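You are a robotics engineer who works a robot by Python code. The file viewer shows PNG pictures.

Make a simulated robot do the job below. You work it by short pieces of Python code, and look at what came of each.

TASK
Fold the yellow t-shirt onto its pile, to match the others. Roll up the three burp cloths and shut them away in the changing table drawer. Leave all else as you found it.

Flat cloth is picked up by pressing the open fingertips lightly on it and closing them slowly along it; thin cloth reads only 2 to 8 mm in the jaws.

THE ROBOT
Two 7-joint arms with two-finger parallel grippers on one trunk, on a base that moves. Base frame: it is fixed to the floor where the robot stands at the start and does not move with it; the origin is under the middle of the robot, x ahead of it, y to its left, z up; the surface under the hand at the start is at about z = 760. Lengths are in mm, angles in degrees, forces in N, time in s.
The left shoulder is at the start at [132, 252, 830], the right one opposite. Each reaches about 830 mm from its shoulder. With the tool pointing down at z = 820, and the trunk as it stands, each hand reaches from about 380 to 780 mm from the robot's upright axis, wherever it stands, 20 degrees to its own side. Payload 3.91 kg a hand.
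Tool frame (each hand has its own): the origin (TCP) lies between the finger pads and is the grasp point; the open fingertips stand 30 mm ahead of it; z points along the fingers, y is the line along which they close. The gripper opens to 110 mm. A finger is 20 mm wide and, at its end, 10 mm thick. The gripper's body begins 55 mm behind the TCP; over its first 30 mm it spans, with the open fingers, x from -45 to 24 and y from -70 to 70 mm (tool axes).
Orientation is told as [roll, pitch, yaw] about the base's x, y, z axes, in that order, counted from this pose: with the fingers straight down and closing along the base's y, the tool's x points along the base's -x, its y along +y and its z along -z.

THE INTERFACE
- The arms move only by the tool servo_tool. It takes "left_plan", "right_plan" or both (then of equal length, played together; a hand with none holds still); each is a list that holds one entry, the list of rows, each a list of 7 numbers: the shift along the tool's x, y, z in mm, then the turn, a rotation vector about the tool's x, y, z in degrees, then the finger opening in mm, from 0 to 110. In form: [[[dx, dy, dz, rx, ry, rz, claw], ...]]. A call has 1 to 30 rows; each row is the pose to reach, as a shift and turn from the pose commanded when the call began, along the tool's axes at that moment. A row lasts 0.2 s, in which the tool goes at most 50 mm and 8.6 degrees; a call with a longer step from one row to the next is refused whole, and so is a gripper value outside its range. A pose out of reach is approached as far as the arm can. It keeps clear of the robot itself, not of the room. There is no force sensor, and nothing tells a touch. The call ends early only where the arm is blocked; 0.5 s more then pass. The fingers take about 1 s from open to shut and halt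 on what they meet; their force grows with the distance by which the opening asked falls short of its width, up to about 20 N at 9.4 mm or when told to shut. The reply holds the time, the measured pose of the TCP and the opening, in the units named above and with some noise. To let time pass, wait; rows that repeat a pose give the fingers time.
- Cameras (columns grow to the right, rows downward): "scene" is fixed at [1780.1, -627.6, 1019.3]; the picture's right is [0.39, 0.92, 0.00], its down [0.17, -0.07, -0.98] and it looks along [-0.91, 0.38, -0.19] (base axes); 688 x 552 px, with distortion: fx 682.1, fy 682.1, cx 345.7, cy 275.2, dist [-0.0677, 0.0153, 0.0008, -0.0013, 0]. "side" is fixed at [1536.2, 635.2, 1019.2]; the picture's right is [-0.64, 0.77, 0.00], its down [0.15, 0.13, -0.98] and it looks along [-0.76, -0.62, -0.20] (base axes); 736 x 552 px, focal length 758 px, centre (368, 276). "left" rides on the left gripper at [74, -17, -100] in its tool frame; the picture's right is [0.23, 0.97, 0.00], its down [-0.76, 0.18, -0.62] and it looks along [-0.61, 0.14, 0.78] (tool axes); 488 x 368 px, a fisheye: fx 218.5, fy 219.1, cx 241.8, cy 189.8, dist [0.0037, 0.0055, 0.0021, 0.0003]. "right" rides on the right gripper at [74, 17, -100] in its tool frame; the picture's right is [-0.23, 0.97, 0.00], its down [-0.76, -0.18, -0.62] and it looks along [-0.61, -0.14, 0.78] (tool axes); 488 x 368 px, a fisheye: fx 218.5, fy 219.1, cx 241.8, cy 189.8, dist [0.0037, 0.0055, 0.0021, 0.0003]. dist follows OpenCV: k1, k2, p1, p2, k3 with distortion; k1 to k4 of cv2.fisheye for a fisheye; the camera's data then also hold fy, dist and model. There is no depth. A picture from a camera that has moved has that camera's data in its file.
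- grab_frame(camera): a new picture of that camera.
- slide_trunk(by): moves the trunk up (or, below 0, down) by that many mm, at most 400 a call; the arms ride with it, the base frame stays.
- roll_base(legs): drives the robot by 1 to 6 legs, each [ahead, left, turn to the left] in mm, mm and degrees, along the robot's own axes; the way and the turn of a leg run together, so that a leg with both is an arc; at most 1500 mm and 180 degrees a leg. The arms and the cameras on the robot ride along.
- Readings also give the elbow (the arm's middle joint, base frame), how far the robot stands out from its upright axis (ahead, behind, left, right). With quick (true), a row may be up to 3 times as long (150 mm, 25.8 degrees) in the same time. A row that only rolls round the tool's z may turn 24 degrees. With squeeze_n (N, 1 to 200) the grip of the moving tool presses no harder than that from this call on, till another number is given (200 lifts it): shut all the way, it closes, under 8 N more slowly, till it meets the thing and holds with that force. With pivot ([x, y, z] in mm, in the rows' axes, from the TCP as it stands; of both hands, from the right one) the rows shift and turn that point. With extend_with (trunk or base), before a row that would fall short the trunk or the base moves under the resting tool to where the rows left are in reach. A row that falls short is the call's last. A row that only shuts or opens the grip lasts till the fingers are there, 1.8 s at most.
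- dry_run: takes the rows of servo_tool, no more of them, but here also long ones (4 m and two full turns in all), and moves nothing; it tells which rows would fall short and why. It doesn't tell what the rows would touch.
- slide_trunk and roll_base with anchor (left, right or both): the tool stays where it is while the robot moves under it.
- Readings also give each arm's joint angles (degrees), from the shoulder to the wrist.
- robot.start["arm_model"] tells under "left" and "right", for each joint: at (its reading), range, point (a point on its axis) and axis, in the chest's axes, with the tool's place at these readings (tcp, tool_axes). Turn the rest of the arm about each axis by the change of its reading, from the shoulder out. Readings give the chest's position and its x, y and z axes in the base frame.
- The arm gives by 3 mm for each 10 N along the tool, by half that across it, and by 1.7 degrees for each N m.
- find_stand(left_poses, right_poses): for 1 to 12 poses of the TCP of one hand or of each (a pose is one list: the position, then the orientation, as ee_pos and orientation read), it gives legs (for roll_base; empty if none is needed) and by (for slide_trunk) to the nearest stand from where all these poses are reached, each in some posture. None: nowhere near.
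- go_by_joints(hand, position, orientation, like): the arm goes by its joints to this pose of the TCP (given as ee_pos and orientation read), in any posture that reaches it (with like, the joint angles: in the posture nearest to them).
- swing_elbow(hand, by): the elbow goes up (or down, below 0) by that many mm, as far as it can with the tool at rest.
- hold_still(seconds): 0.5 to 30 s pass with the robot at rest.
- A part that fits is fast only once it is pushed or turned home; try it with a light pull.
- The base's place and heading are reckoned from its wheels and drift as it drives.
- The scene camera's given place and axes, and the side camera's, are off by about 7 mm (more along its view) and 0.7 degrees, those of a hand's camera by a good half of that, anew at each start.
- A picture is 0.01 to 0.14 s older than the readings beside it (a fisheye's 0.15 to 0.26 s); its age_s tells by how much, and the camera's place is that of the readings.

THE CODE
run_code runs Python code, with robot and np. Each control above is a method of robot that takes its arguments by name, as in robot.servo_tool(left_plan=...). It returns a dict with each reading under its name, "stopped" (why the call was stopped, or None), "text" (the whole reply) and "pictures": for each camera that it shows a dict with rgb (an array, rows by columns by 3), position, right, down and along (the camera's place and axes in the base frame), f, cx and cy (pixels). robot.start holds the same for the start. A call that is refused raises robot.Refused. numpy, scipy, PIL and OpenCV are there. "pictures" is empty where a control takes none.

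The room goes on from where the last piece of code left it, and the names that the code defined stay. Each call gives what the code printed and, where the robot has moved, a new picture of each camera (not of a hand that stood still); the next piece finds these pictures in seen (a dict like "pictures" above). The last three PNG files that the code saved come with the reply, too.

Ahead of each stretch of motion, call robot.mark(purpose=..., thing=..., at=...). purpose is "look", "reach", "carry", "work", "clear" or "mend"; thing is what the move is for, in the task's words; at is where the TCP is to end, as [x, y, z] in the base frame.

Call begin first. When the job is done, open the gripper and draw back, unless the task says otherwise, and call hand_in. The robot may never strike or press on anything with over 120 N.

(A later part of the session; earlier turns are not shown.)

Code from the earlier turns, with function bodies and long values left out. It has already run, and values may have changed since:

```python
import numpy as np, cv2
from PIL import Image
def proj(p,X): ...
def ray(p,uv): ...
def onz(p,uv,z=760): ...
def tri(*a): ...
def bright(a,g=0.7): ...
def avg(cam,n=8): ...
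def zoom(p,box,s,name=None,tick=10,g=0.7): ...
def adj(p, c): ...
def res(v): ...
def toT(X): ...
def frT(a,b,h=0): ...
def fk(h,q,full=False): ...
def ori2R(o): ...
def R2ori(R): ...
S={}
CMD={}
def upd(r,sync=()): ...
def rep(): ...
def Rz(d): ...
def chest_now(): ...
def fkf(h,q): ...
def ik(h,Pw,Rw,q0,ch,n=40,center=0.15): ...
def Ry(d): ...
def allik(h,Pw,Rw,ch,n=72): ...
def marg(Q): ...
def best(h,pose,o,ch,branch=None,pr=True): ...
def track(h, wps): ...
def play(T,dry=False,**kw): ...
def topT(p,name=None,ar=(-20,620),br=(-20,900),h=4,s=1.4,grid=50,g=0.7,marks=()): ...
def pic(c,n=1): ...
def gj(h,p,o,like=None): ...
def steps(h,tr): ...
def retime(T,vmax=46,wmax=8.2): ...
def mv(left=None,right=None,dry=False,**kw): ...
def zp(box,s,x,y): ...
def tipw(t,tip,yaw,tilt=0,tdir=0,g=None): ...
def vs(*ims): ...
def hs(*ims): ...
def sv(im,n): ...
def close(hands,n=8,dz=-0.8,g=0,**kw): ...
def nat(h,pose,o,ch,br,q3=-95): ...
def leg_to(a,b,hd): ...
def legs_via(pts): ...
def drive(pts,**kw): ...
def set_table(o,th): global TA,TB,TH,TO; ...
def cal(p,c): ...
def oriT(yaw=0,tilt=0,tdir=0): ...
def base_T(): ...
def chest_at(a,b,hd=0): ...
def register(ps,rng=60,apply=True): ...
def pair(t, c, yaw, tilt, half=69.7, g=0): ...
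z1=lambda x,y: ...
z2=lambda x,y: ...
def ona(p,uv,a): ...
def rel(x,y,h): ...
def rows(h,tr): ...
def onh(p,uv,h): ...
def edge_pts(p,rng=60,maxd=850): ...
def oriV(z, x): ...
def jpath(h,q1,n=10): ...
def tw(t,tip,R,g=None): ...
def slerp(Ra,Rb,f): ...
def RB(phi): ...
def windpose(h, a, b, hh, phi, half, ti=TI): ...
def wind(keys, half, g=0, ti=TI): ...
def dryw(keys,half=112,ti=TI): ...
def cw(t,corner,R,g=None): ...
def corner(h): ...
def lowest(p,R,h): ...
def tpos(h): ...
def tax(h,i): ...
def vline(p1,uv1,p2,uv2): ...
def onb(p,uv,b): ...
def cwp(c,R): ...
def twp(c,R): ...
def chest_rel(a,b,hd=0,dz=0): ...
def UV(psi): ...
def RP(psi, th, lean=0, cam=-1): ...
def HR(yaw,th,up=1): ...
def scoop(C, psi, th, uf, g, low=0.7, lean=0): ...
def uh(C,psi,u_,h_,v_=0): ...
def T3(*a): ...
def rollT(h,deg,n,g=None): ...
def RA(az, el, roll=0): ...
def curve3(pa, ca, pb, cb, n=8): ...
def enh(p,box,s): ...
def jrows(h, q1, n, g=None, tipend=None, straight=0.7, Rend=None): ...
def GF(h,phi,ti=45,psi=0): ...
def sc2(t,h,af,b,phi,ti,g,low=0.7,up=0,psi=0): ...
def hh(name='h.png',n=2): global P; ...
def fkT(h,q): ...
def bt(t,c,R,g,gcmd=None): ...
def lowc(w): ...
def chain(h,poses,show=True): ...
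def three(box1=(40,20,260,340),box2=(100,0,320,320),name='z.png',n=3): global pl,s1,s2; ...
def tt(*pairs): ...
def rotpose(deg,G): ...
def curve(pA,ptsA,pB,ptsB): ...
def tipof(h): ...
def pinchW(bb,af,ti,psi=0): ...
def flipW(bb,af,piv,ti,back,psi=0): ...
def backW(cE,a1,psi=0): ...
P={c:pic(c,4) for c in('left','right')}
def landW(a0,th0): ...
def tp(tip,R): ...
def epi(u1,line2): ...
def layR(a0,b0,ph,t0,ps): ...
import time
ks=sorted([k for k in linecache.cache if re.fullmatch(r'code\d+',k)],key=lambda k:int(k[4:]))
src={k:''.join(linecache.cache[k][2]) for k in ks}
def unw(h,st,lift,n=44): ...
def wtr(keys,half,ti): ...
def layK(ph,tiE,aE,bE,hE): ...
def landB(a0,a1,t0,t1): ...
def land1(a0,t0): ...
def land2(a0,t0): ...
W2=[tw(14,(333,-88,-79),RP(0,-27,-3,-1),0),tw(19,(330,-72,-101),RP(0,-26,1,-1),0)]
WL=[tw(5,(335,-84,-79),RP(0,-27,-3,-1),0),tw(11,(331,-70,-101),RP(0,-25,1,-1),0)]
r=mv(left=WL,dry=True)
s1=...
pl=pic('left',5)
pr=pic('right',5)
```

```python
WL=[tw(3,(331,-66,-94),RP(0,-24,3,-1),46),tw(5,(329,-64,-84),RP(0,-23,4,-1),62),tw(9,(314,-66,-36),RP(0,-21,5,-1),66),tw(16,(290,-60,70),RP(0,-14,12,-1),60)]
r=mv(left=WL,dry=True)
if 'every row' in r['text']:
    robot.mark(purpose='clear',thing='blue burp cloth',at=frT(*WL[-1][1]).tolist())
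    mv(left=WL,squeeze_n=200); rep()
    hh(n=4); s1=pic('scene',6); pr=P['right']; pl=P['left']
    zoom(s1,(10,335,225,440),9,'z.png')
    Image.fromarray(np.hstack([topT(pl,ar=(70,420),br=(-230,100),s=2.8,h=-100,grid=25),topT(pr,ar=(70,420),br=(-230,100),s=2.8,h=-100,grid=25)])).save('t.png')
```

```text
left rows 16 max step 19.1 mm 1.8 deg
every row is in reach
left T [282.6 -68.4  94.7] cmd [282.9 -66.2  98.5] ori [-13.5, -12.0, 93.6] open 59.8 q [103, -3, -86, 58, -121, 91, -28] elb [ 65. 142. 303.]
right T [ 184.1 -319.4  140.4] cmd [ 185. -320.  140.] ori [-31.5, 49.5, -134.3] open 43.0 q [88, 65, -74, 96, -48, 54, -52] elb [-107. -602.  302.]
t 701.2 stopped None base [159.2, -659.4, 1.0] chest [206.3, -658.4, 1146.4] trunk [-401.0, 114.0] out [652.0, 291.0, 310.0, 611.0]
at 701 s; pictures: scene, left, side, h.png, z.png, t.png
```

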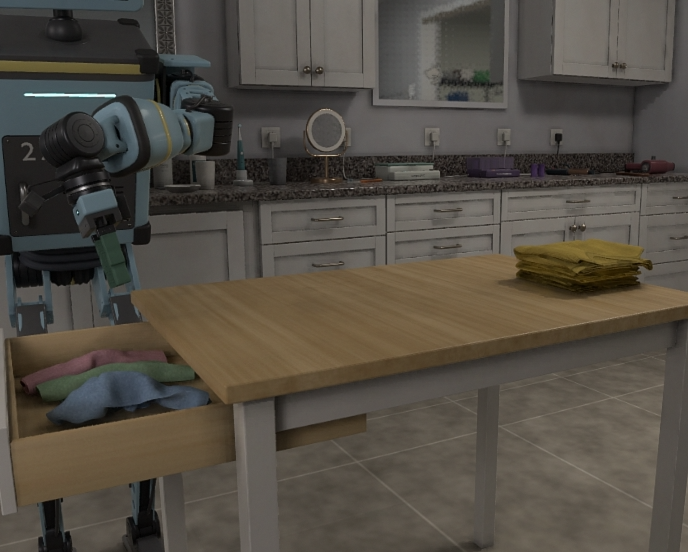

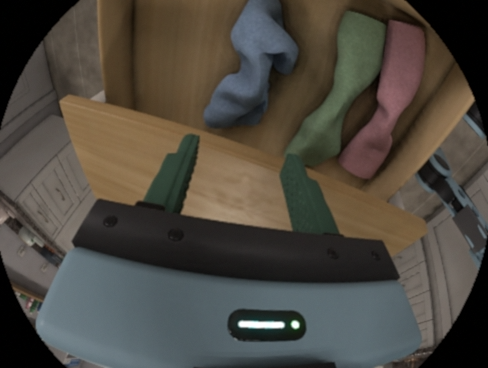

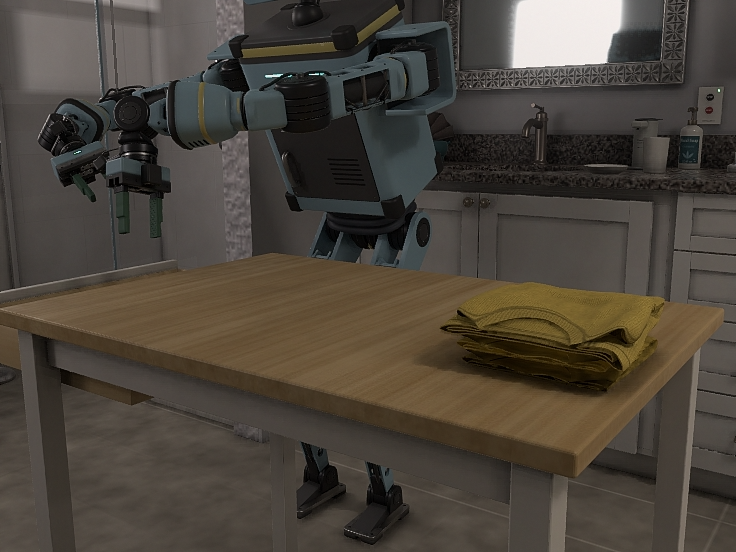

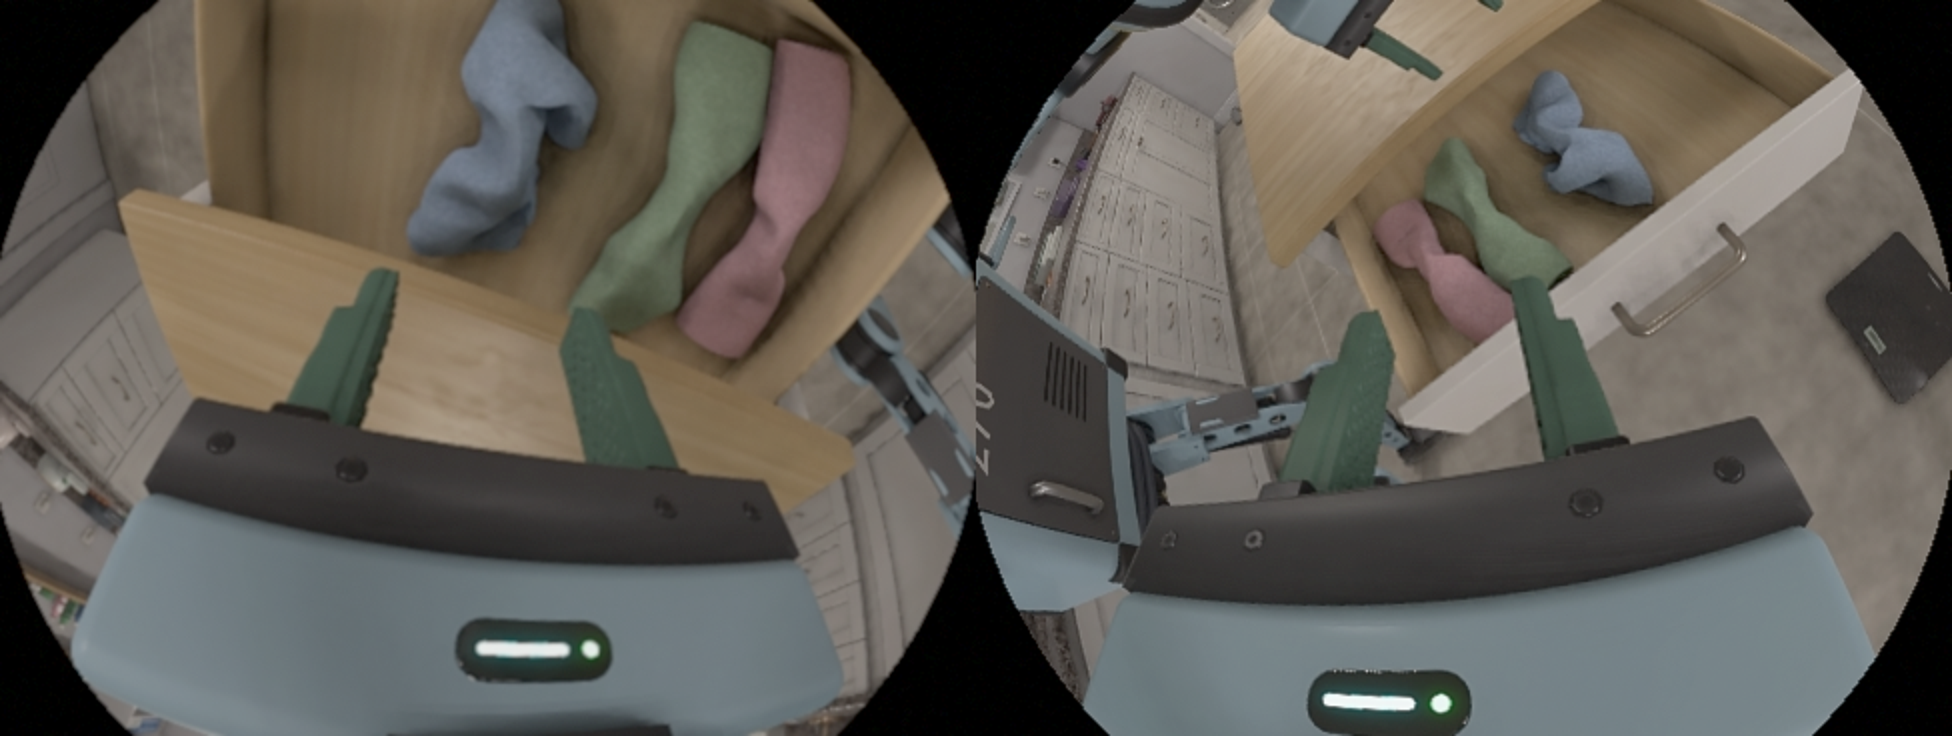

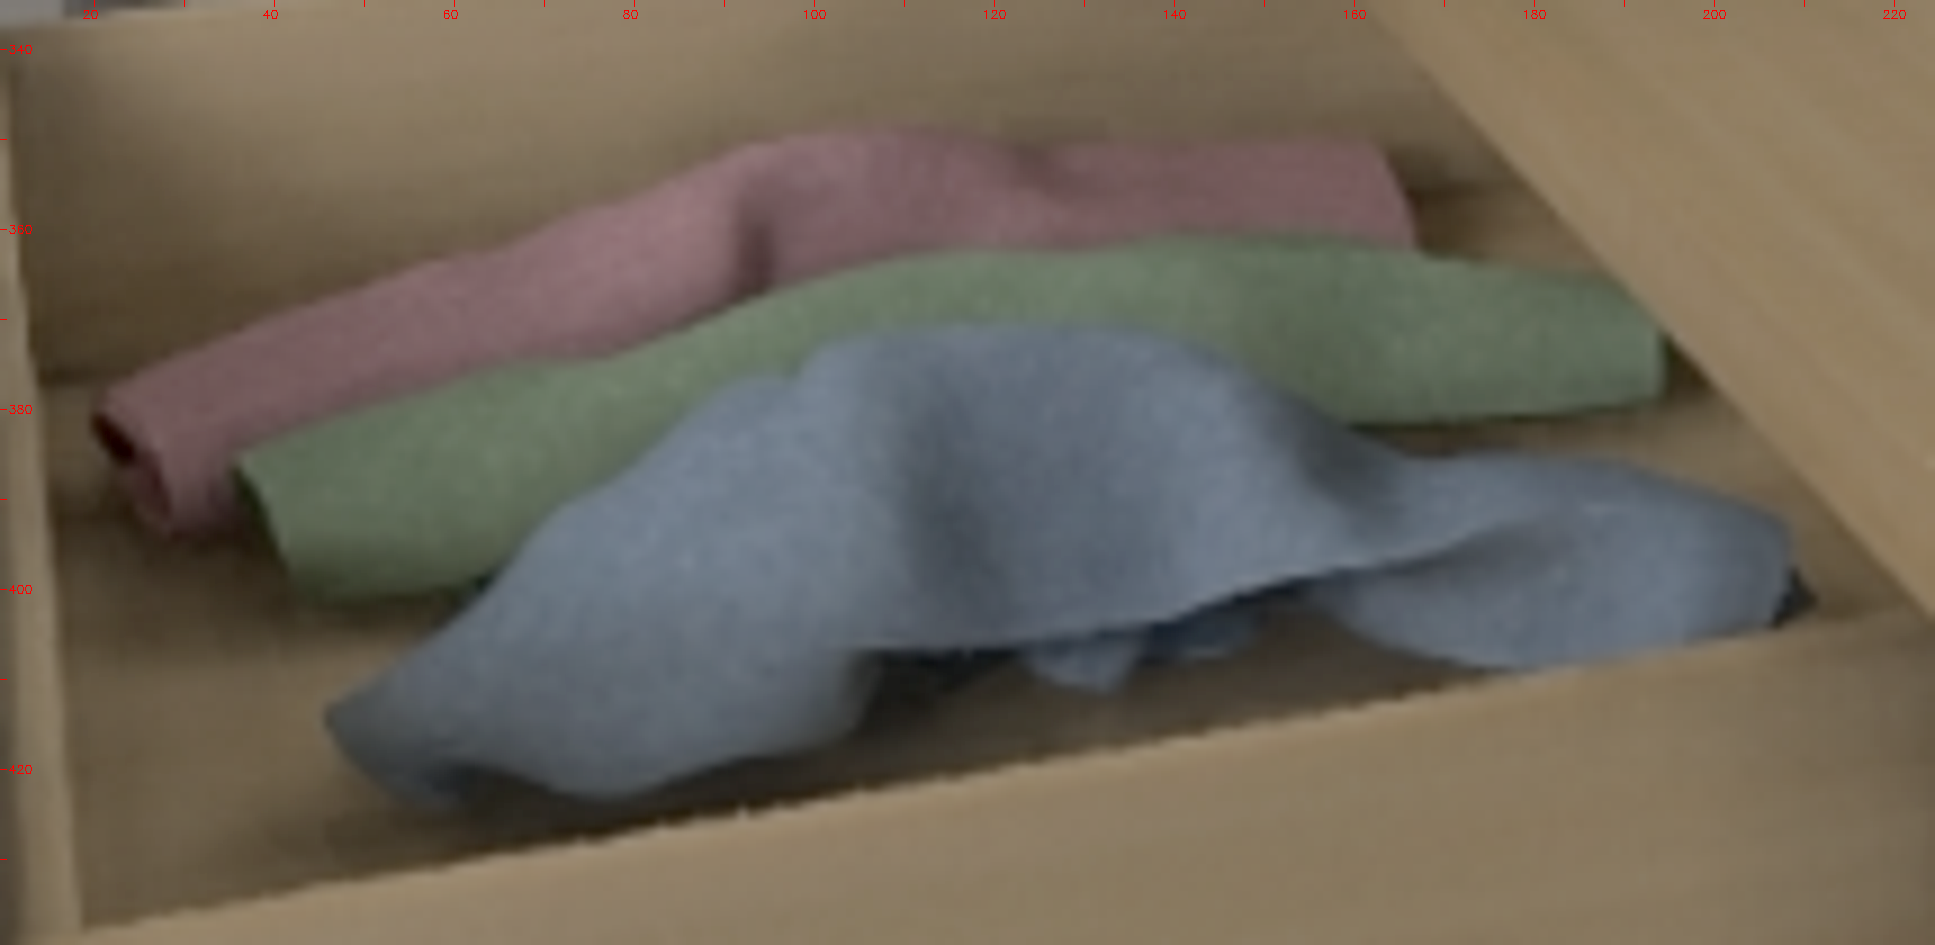

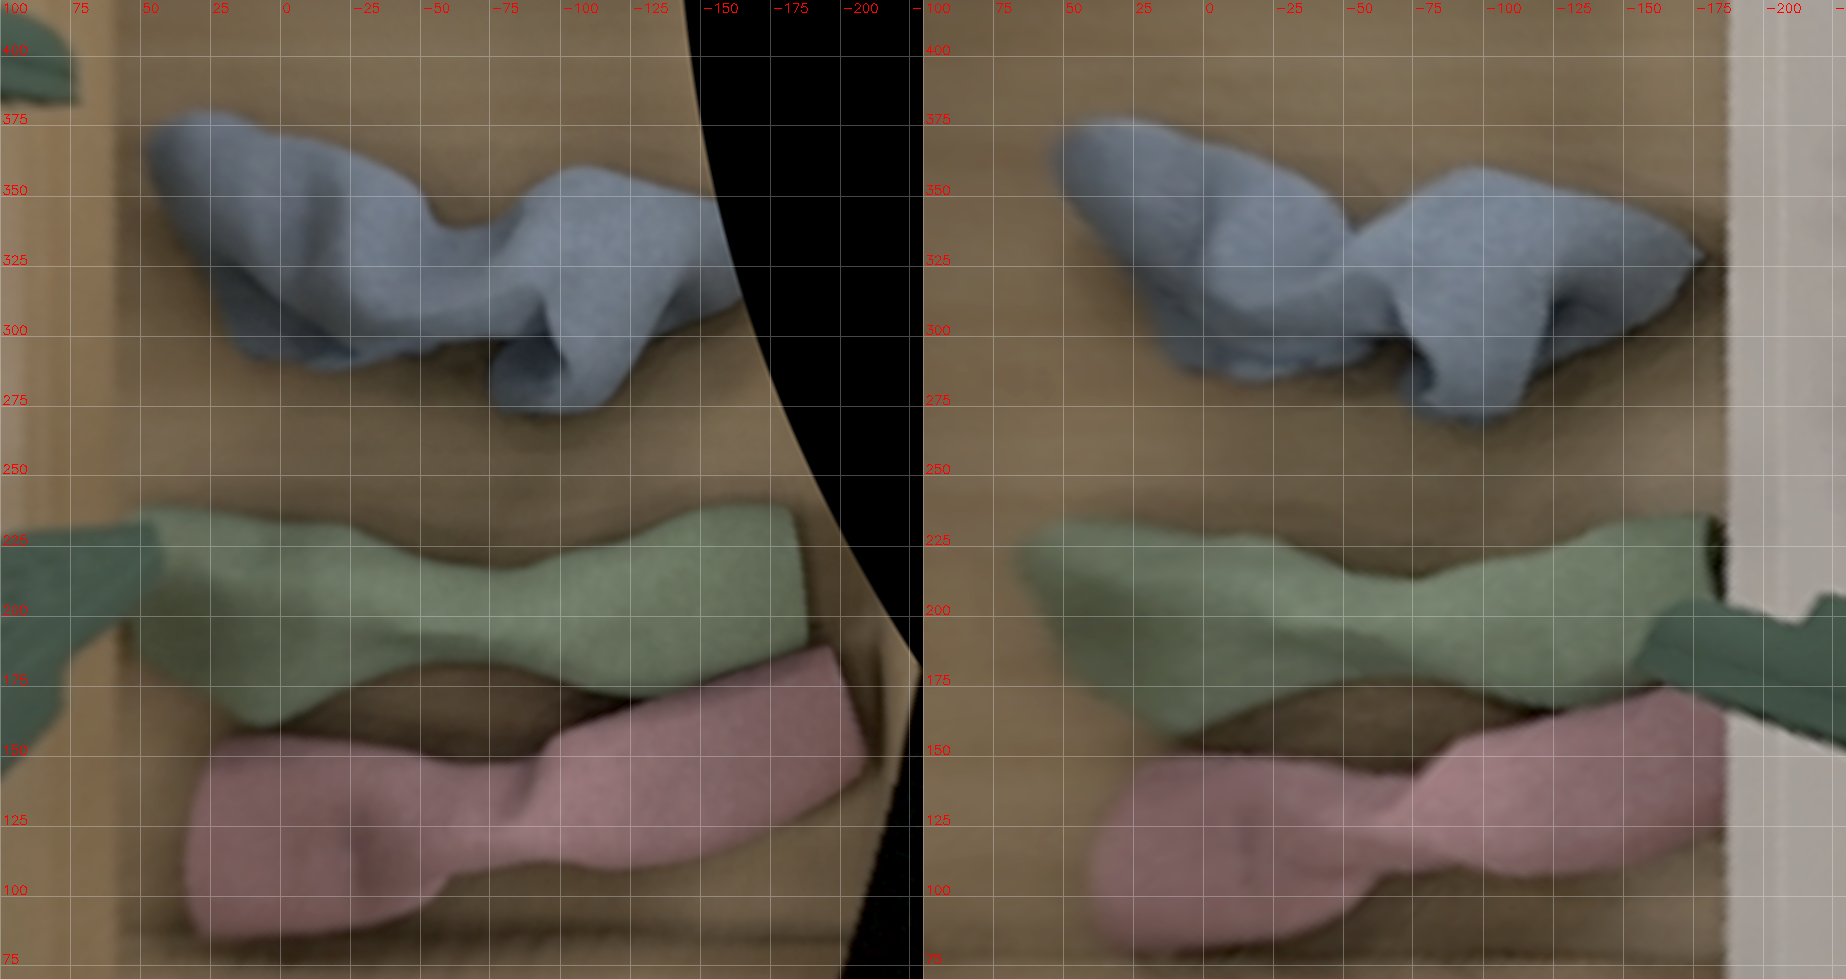

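```python
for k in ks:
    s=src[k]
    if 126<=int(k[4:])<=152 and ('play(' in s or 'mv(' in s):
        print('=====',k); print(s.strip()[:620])
pl=pic('left',8); pr=pic('right',8)
Image.fromarray(np.hstack([zoom(pl,(190,0,320,140),7),zoom(pr,(255,20,350,118),10)])).save('z.png')
```

```text
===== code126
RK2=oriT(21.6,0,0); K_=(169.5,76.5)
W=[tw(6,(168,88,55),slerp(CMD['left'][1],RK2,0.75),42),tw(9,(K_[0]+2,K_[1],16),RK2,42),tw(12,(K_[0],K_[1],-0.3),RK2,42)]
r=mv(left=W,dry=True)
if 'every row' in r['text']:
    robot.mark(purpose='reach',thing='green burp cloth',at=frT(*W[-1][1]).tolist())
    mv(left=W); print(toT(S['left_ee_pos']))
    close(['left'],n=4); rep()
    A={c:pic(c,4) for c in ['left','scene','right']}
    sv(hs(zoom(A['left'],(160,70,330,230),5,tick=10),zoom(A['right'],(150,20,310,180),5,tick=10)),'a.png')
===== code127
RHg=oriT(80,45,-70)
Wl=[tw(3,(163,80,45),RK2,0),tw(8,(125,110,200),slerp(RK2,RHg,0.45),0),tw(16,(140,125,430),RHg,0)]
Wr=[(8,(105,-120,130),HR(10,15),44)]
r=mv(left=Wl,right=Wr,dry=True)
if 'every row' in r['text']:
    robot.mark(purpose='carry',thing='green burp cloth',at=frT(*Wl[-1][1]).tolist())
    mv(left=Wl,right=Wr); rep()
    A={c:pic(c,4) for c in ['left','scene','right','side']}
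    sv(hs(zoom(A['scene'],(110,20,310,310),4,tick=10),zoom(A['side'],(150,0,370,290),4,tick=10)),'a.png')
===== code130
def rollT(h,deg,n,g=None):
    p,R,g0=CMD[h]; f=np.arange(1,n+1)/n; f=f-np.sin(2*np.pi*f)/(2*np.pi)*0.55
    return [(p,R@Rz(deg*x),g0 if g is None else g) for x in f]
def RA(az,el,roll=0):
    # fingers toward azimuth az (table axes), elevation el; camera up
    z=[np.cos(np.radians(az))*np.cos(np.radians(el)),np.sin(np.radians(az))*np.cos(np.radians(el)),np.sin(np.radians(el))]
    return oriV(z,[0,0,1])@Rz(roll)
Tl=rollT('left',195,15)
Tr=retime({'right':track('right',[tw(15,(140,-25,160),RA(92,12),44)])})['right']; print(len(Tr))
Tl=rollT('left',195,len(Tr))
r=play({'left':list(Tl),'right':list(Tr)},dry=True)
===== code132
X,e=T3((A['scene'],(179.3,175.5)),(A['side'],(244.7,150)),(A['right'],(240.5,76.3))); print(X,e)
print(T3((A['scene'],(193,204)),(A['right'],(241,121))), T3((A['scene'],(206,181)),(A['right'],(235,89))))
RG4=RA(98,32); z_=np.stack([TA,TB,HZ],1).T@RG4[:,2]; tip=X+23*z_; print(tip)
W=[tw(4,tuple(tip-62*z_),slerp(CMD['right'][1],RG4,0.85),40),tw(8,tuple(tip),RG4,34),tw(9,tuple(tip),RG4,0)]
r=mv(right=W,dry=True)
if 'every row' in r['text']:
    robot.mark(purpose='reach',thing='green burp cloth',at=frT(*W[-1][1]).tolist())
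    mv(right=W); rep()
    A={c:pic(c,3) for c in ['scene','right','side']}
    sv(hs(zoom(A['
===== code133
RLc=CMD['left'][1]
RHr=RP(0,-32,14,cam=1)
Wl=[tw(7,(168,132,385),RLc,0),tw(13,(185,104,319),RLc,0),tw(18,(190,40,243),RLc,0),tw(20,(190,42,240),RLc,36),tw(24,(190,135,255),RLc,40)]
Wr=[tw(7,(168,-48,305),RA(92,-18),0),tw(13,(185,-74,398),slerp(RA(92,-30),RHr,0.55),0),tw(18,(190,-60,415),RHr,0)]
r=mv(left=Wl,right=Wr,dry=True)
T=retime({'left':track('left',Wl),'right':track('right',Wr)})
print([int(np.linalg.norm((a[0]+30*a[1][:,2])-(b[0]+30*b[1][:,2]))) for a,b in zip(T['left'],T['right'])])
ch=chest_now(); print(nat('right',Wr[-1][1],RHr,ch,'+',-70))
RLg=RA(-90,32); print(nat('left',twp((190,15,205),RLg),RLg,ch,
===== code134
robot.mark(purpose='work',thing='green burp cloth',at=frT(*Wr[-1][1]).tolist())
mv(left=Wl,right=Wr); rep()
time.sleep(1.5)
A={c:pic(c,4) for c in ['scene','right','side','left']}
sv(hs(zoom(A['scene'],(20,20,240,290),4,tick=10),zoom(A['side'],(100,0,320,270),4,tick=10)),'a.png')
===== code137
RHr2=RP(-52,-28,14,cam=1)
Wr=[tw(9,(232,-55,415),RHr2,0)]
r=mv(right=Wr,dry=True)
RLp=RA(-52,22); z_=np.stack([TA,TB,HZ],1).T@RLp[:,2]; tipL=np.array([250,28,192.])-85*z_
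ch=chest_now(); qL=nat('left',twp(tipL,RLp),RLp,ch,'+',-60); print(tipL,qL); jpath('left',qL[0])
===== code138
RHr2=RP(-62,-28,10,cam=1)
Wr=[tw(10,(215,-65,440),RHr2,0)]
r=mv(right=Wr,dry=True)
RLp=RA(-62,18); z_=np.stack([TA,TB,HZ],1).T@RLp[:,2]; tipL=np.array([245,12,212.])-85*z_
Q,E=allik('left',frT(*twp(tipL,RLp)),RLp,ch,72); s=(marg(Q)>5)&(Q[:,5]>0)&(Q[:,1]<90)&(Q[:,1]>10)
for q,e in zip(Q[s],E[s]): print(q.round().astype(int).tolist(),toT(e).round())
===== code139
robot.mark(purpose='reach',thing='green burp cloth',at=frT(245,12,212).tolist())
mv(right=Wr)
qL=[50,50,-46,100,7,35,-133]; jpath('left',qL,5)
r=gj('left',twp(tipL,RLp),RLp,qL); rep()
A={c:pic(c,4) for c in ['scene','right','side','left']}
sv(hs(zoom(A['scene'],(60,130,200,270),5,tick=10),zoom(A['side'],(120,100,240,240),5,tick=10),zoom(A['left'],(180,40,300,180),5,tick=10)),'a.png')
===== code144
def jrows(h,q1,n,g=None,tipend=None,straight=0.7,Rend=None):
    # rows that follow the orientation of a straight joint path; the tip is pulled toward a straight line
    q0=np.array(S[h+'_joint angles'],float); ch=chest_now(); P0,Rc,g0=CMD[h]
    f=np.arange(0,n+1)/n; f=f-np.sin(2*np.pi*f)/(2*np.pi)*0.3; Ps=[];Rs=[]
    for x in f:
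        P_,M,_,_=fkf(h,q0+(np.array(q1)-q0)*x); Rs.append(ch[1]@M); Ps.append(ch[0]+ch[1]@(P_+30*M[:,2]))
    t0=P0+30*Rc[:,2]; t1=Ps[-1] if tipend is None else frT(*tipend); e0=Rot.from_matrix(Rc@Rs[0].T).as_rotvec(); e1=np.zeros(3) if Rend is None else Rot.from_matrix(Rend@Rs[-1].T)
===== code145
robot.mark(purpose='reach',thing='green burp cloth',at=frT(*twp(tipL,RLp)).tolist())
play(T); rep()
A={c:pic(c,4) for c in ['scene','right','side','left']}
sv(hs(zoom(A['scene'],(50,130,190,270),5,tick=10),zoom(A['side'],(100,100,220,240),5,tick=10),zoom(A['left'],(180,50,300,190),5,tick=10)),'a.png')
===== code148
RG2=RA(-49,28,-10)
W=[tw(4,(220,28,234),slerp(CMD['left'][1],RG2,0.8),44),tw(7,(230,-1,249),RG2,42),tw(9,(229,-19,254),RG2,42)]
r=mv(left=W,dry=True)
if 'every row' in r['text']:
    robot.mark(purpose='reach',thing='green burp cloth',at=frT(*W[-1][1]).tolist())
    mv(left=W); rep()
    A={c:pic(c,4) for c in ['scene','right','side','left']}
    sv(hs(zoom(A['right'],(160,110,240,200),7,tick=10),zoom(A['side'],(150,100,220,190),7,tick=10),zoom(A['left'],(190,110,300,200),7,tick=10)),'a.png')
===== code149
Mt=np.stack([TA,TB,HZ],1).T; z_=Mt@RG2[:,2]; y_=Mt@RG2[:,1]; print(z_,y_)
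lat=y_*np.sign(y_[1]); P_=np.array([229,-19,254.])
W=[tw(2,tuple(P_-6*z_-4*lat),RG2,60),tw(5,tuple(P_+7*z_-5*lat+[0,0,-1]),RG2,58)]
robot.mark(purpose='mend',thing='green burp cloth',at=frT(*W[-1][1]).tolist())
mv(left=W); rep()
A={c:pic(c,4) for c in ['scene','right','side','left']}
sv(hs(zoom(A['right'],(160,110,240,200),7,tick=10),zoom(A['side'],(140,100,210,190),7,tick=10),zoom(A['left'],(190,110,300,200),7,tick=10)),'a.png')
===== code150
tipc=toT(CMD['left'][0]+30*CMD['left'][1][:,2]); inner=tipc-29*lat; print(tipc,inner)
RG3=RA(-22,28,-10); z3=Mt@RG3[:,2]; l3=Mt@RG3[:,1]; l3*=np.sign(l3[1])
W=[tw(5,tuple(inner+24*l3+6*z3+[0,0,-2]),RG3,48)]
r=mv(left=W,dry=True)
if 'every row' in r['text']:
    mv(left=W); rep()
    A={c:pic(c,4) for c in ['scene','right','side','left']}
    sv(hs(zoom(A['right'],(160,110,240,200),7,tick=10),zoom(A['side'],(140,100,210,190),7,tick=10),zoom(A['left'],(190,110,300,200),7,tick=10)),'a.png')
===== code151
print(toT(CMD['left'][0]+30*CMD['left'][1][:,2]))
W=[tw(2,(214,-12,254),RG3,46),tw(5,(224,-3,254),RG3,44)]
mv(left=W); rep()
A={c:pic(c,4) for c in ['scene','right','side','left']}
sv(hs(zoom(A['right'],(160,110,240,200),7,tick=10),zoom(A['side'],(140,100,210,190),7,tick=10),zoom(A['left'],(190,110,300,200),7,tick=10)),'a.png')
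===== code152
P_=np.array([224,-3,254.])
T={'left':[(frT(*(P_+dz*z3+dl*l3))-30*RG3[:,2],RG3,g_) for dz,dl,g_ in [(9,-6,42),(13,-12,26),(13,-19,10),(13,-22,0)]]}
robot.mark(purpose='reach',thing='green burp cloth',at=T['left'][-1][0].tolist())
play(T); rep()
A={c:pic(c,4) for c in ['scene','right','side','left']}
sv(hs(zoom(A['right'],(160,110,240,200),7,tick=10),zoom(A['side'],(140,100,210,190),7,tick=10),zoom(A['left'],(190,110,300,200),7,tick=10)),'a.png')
at 701 s; pictures: z.png
```

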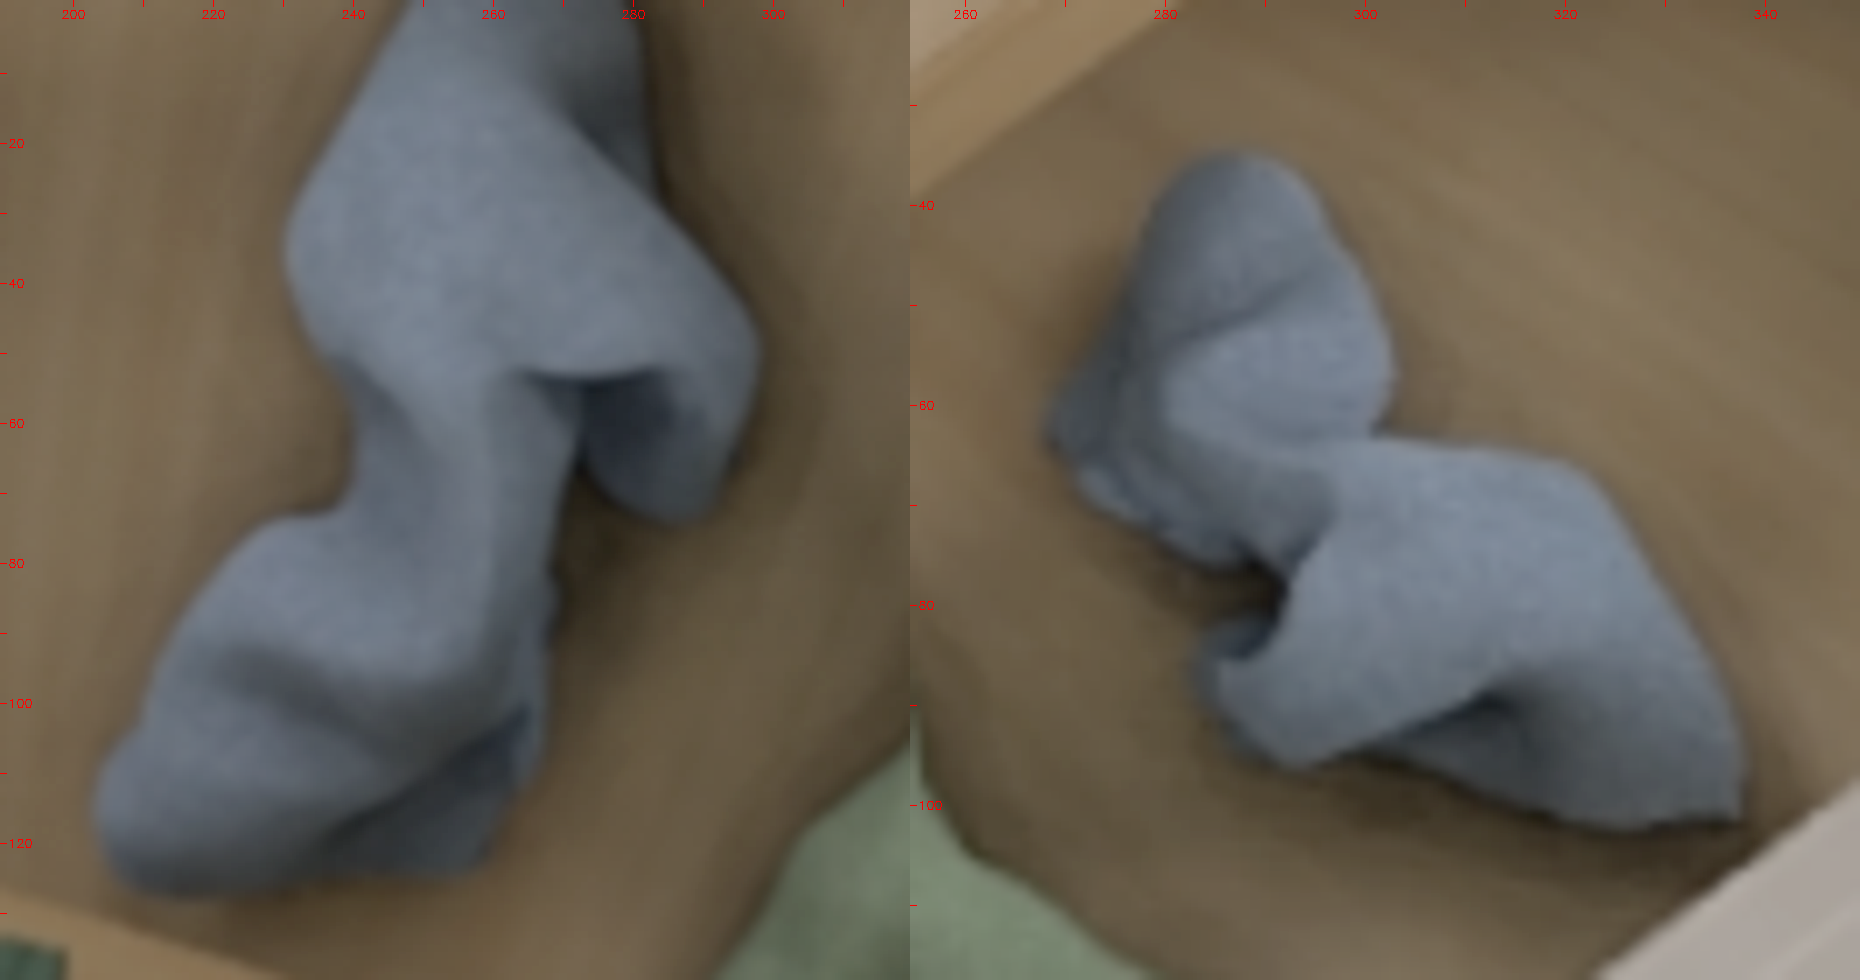

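```python
s1=pic('scene',6)
def epiA(pA,u1,pB,line):
    L=np.array(line,float); f=np.linspace(0,len(L)-1,150); U=np.c_[np.interp(f,range(len(L)),L[:,0]),np.interp(f,range(len(L)),L[:,1])]
    o=[tt((pA,u1),(pB,tuple(u))) for u in U]; i=int(np.argmin([x[1][0] for x in o])); return o[i],U[i].round()
ridge=[(254,40),(258,52),(260,65),(260,80),(257,92)]
for u in((110,371),(120,370.5),(130,370.5),(140,372)): print(epiA(s1,u,pl,ridge))
RLh=GF('left',0,40,0); RRp=RA(92,12)
WL=[tw(7,(310,-68,-30),RP(0,-17,4,-1),44),tw(11,(317,-67,-76),RP(0,-18,2,-1),42)]
WH=[tw(15,(314,-90,-25),RP(0,-17,2,-1),0),tw(19,(305,-112,40),RP(0,-14,0,-1),0),tw(25,(275,-95,180),GF('left',-8,12),0),tw(32,(225,10,340),GF('left',0,30),0),tw(38,(200,85,430),RLh,0)]
R0_=CMD['right'][1]
WR=[(22,None,None,None),tw(30,(175,-200,150),slerp(R0_,RRp,0.55),42),tw(38,(170,-70,170),RRp,42)]
r=mv(left=WL+WH,right=WR,dry=True)
```

```text
((array([307. , -86.8, -55.8]), [0.1, 0.1]), array([260.,  67.]))
((array([303.6, -72.1, -58.3]), [0.0, 0.0]), array([260.,  79.]))
((array([303.2, -57.6, -60.8]), [0.0, 0.0]), array([258.,  89.]))
((array([303.9, -47.2, -66.8]), [3.9, 3.9]), array([257.,  92.]))
left rows 38 max step 31.2 mm 3.1 deg
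right rows 38 max step 20.2 mm 4.8 deg
every row is in reach
at 701 s; pictures: scene, side
```

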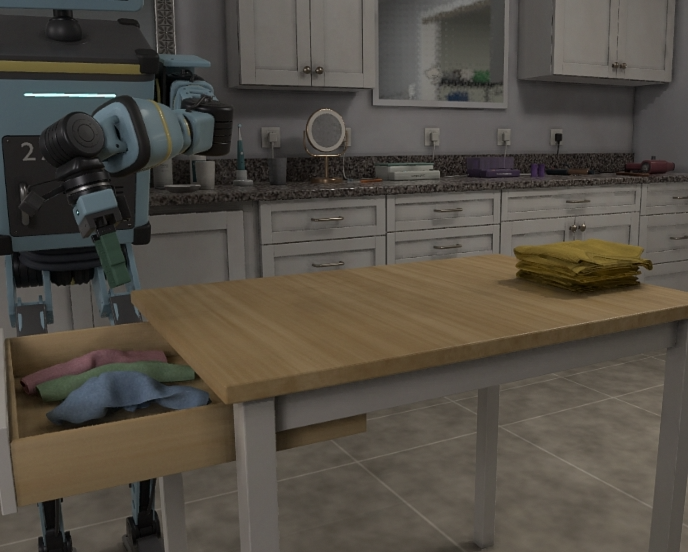

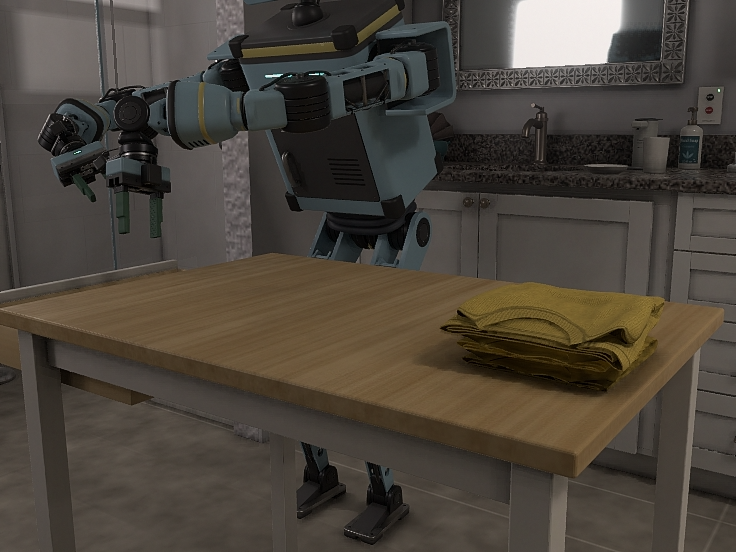

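```python
WL=[tw(7,(304,-65,-24),RP(0,-17,5,-1),44),tw(11,(315,-63,-70),RP(0,-18,3,-1),42)]
robot.mark(purpose='mend',thing='blue burp cloth',at=frT(*WL[-1][1]).tolist())
T=retime({'left':track('left',WL)}); p,R,g0=T['left'][-1]; T['left']+= [(p,R,g0*(1-(i+1)/4)) for i in range(4)]+[(p,R,0)]
play(T,squeeze_n=200); rep(); hh(); s1=pic('scene',3); zoom(s1,(10,300,225,440),7,'z.png')
```

```text
left T [304. -66. -46.] cmd [305.7 -64.6 -41.5] ori [-17.1, -3.4, 92.0] open 4.0 q [91, -6, -89, 41, -126, 65, -34] elb [ 38. 125. 234.]
right T [ 184.1 -319.5  140.4] cmd [ 185. -320.  140.] ori [-31.5, 49.5, -134.3] open 43.0 q [88, 65, -74, 96, -48, 54, -52] elb [-107. -602.  302.]
t 705.3 stopped None base [159.2, -659.4, 1.0] chest [206.3, -658.5, 1146.4] trunk [-401.0, 114.0] out [665.0, 291.0, 312.0, 611.0]
at 705 s; pictures: scene, left, side, h.png, z.png
```

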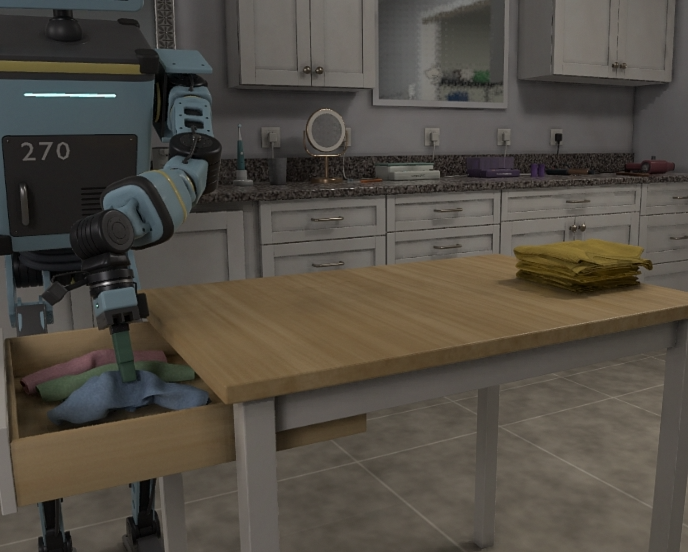

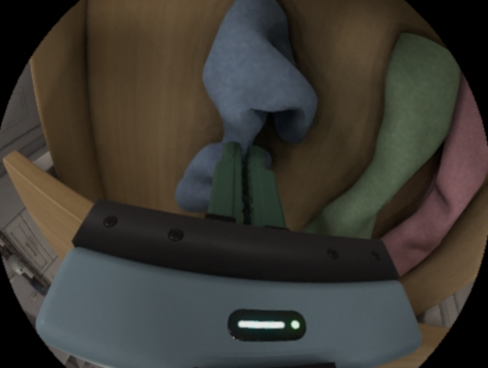

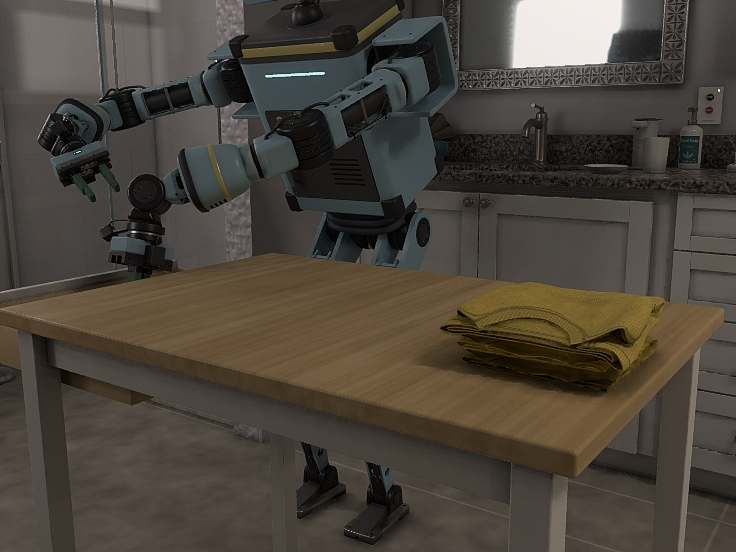

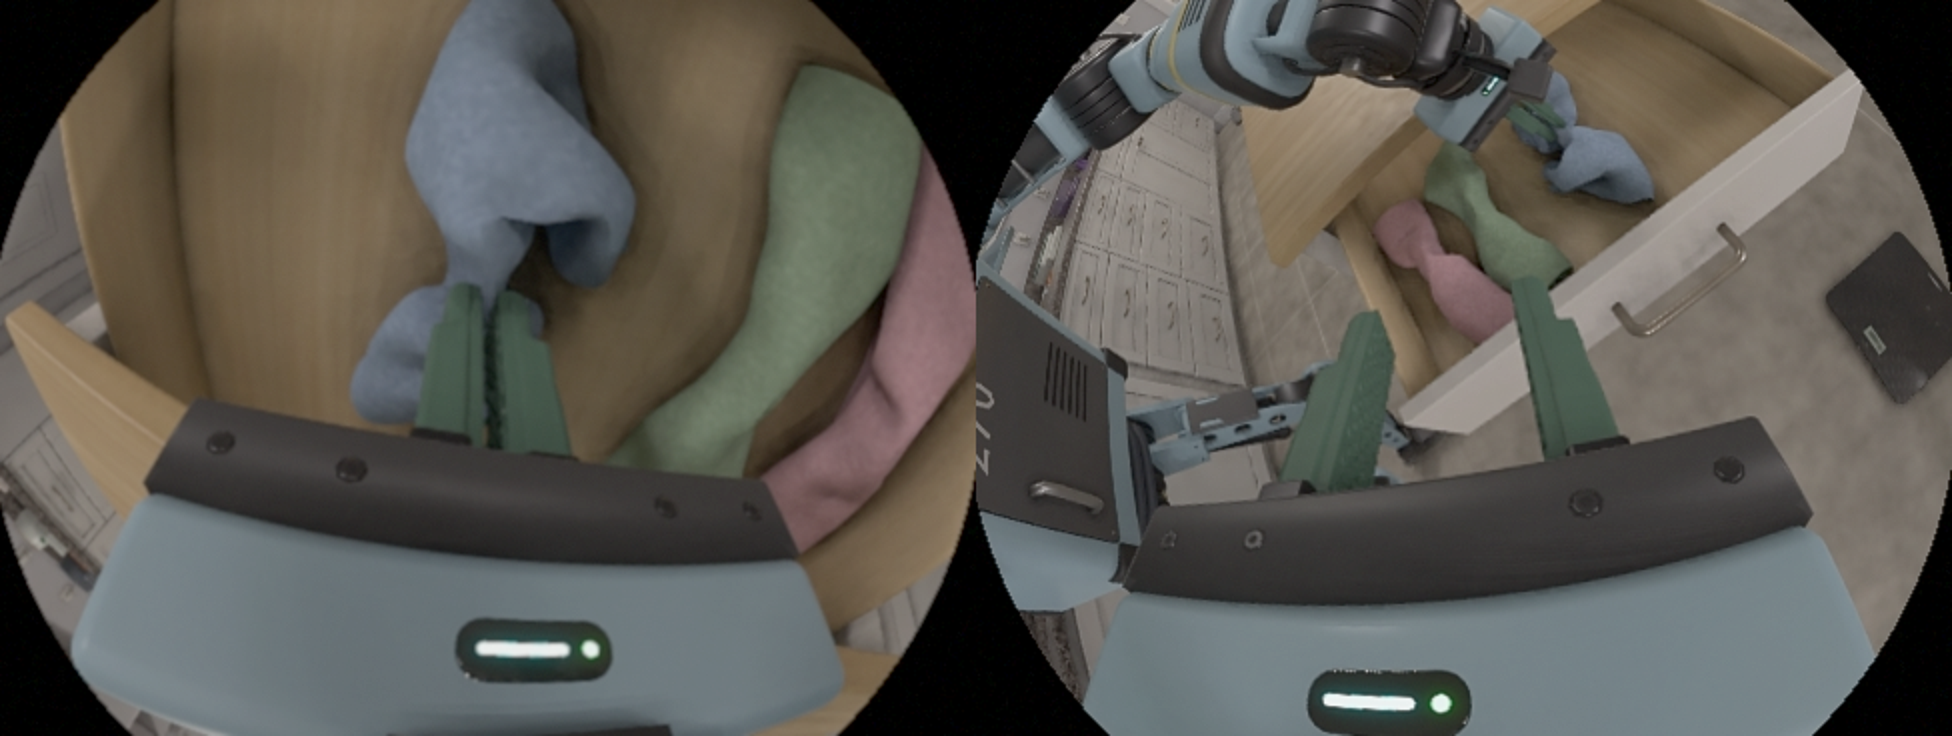

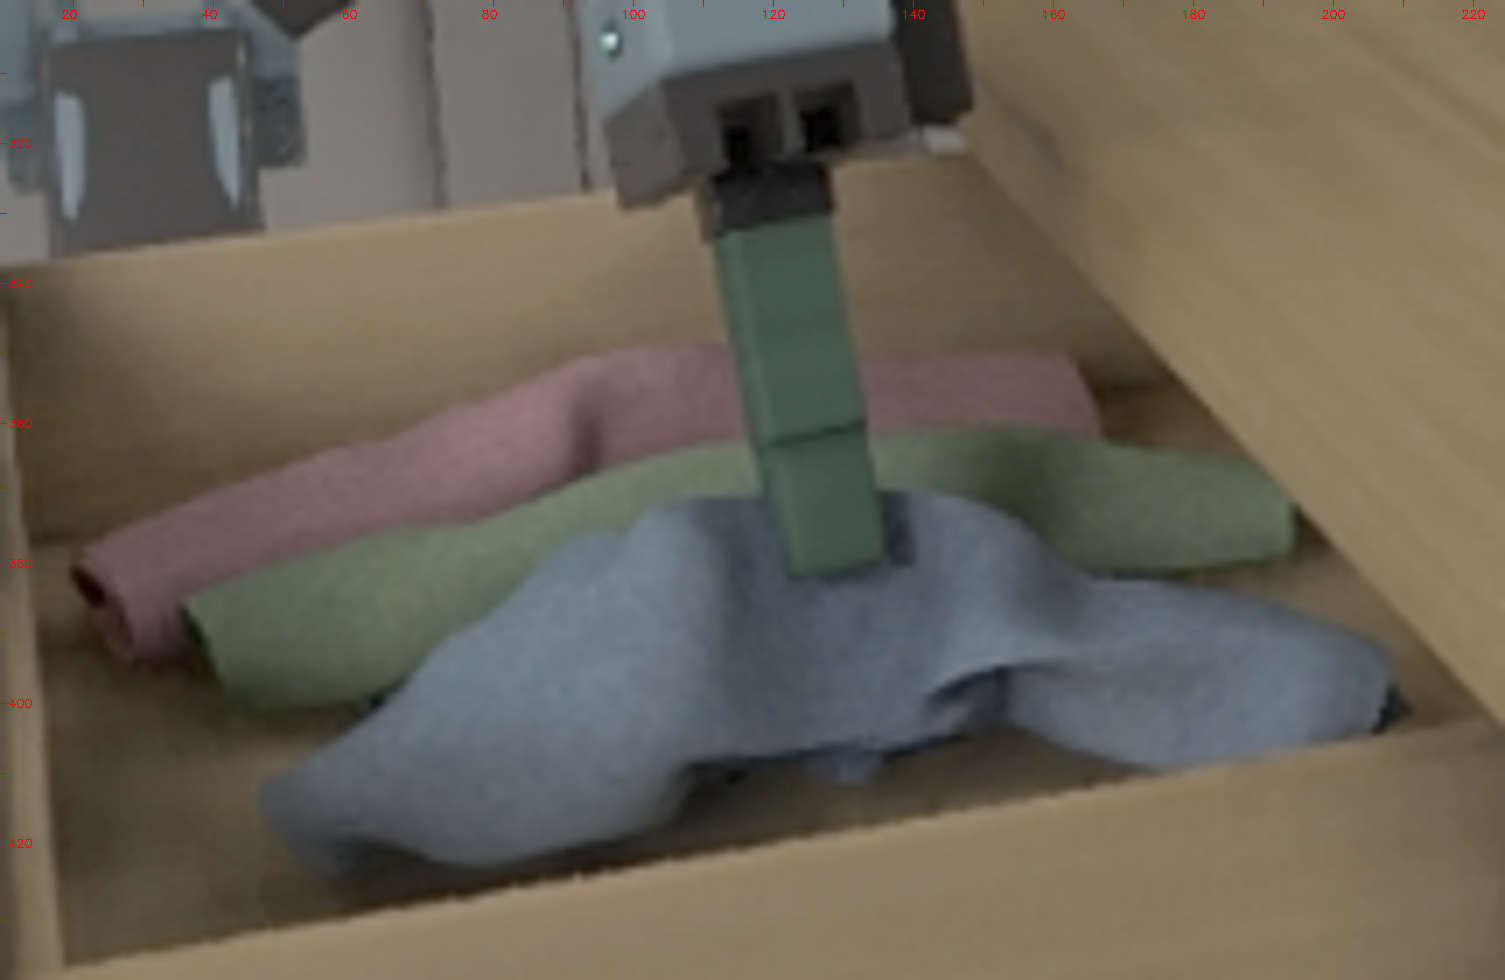

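```python
WH=[tw(4,(316,-85,-25),RP(0,-18,3,-1),0),tw(8,(312,-108,40),RP(0,-15,2,-1),0),tw(14,(290,-100,180),GF('left',-10,10),0),tw(21,(228,10,335),GF('left',0,30),0),tw(27,(200,85,420),RLh,0)]
R0_=CMD['right'][1]
WR=[(12,None,None,None),tw(20,(175,-220,140),slerp(R0_,RRp,0.55),42),tw(27,(170,-90,160),RRp,42)]
r=mv(left=WH,right=WR,dry=True)
if 'every row' in r['text']:
    robot.mark(purpose='mend',thing='blue burp cloth',at=frT(*WH[-1][1]).tolist())
    mv(left=WH,right=WR); rep(); time.sleep(1.0)
    s1=pic('scene',4); s2=pic('side',4); hh(n=3)
    Image.fromarray(np.hstack([zoom(s1,(100,20,300,270),4),zoom(s2,(140,0,340,250),4)])).save('z.png')
```

```text
left rows 27 max step 32.3 mm 3.6 deg
right rows 27 max step 23.5 mm 4.8 deg
every row is in reach
left T [206.3  99.9 440.8] cmd [200.  104.3 443. ] ori [0.9, 39.6, 91.6] open 3.9 q [112, 34, -43, 85, -72, 102, -31] elb [ 29. 363. 378.]
right T [ 169.7 -118.3  153.5] cmd [ 171.  -119.3  153.8] ori [178.5, 78.3, 91.5] open 43.0 q [64, 34, -56, 86, -23, 54, -105] elb [ -71. -482.  159.]
t 711.2 stopped None base [159.1, -659.4, 1.0] chest [205.6, -658.1, 1147.5] trunk [-401.0, 114.0] out [586.0, 290.0, 505.0, 499.0]
at 712 s; pictures: scene, right, left, side, h.png, z.png
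```

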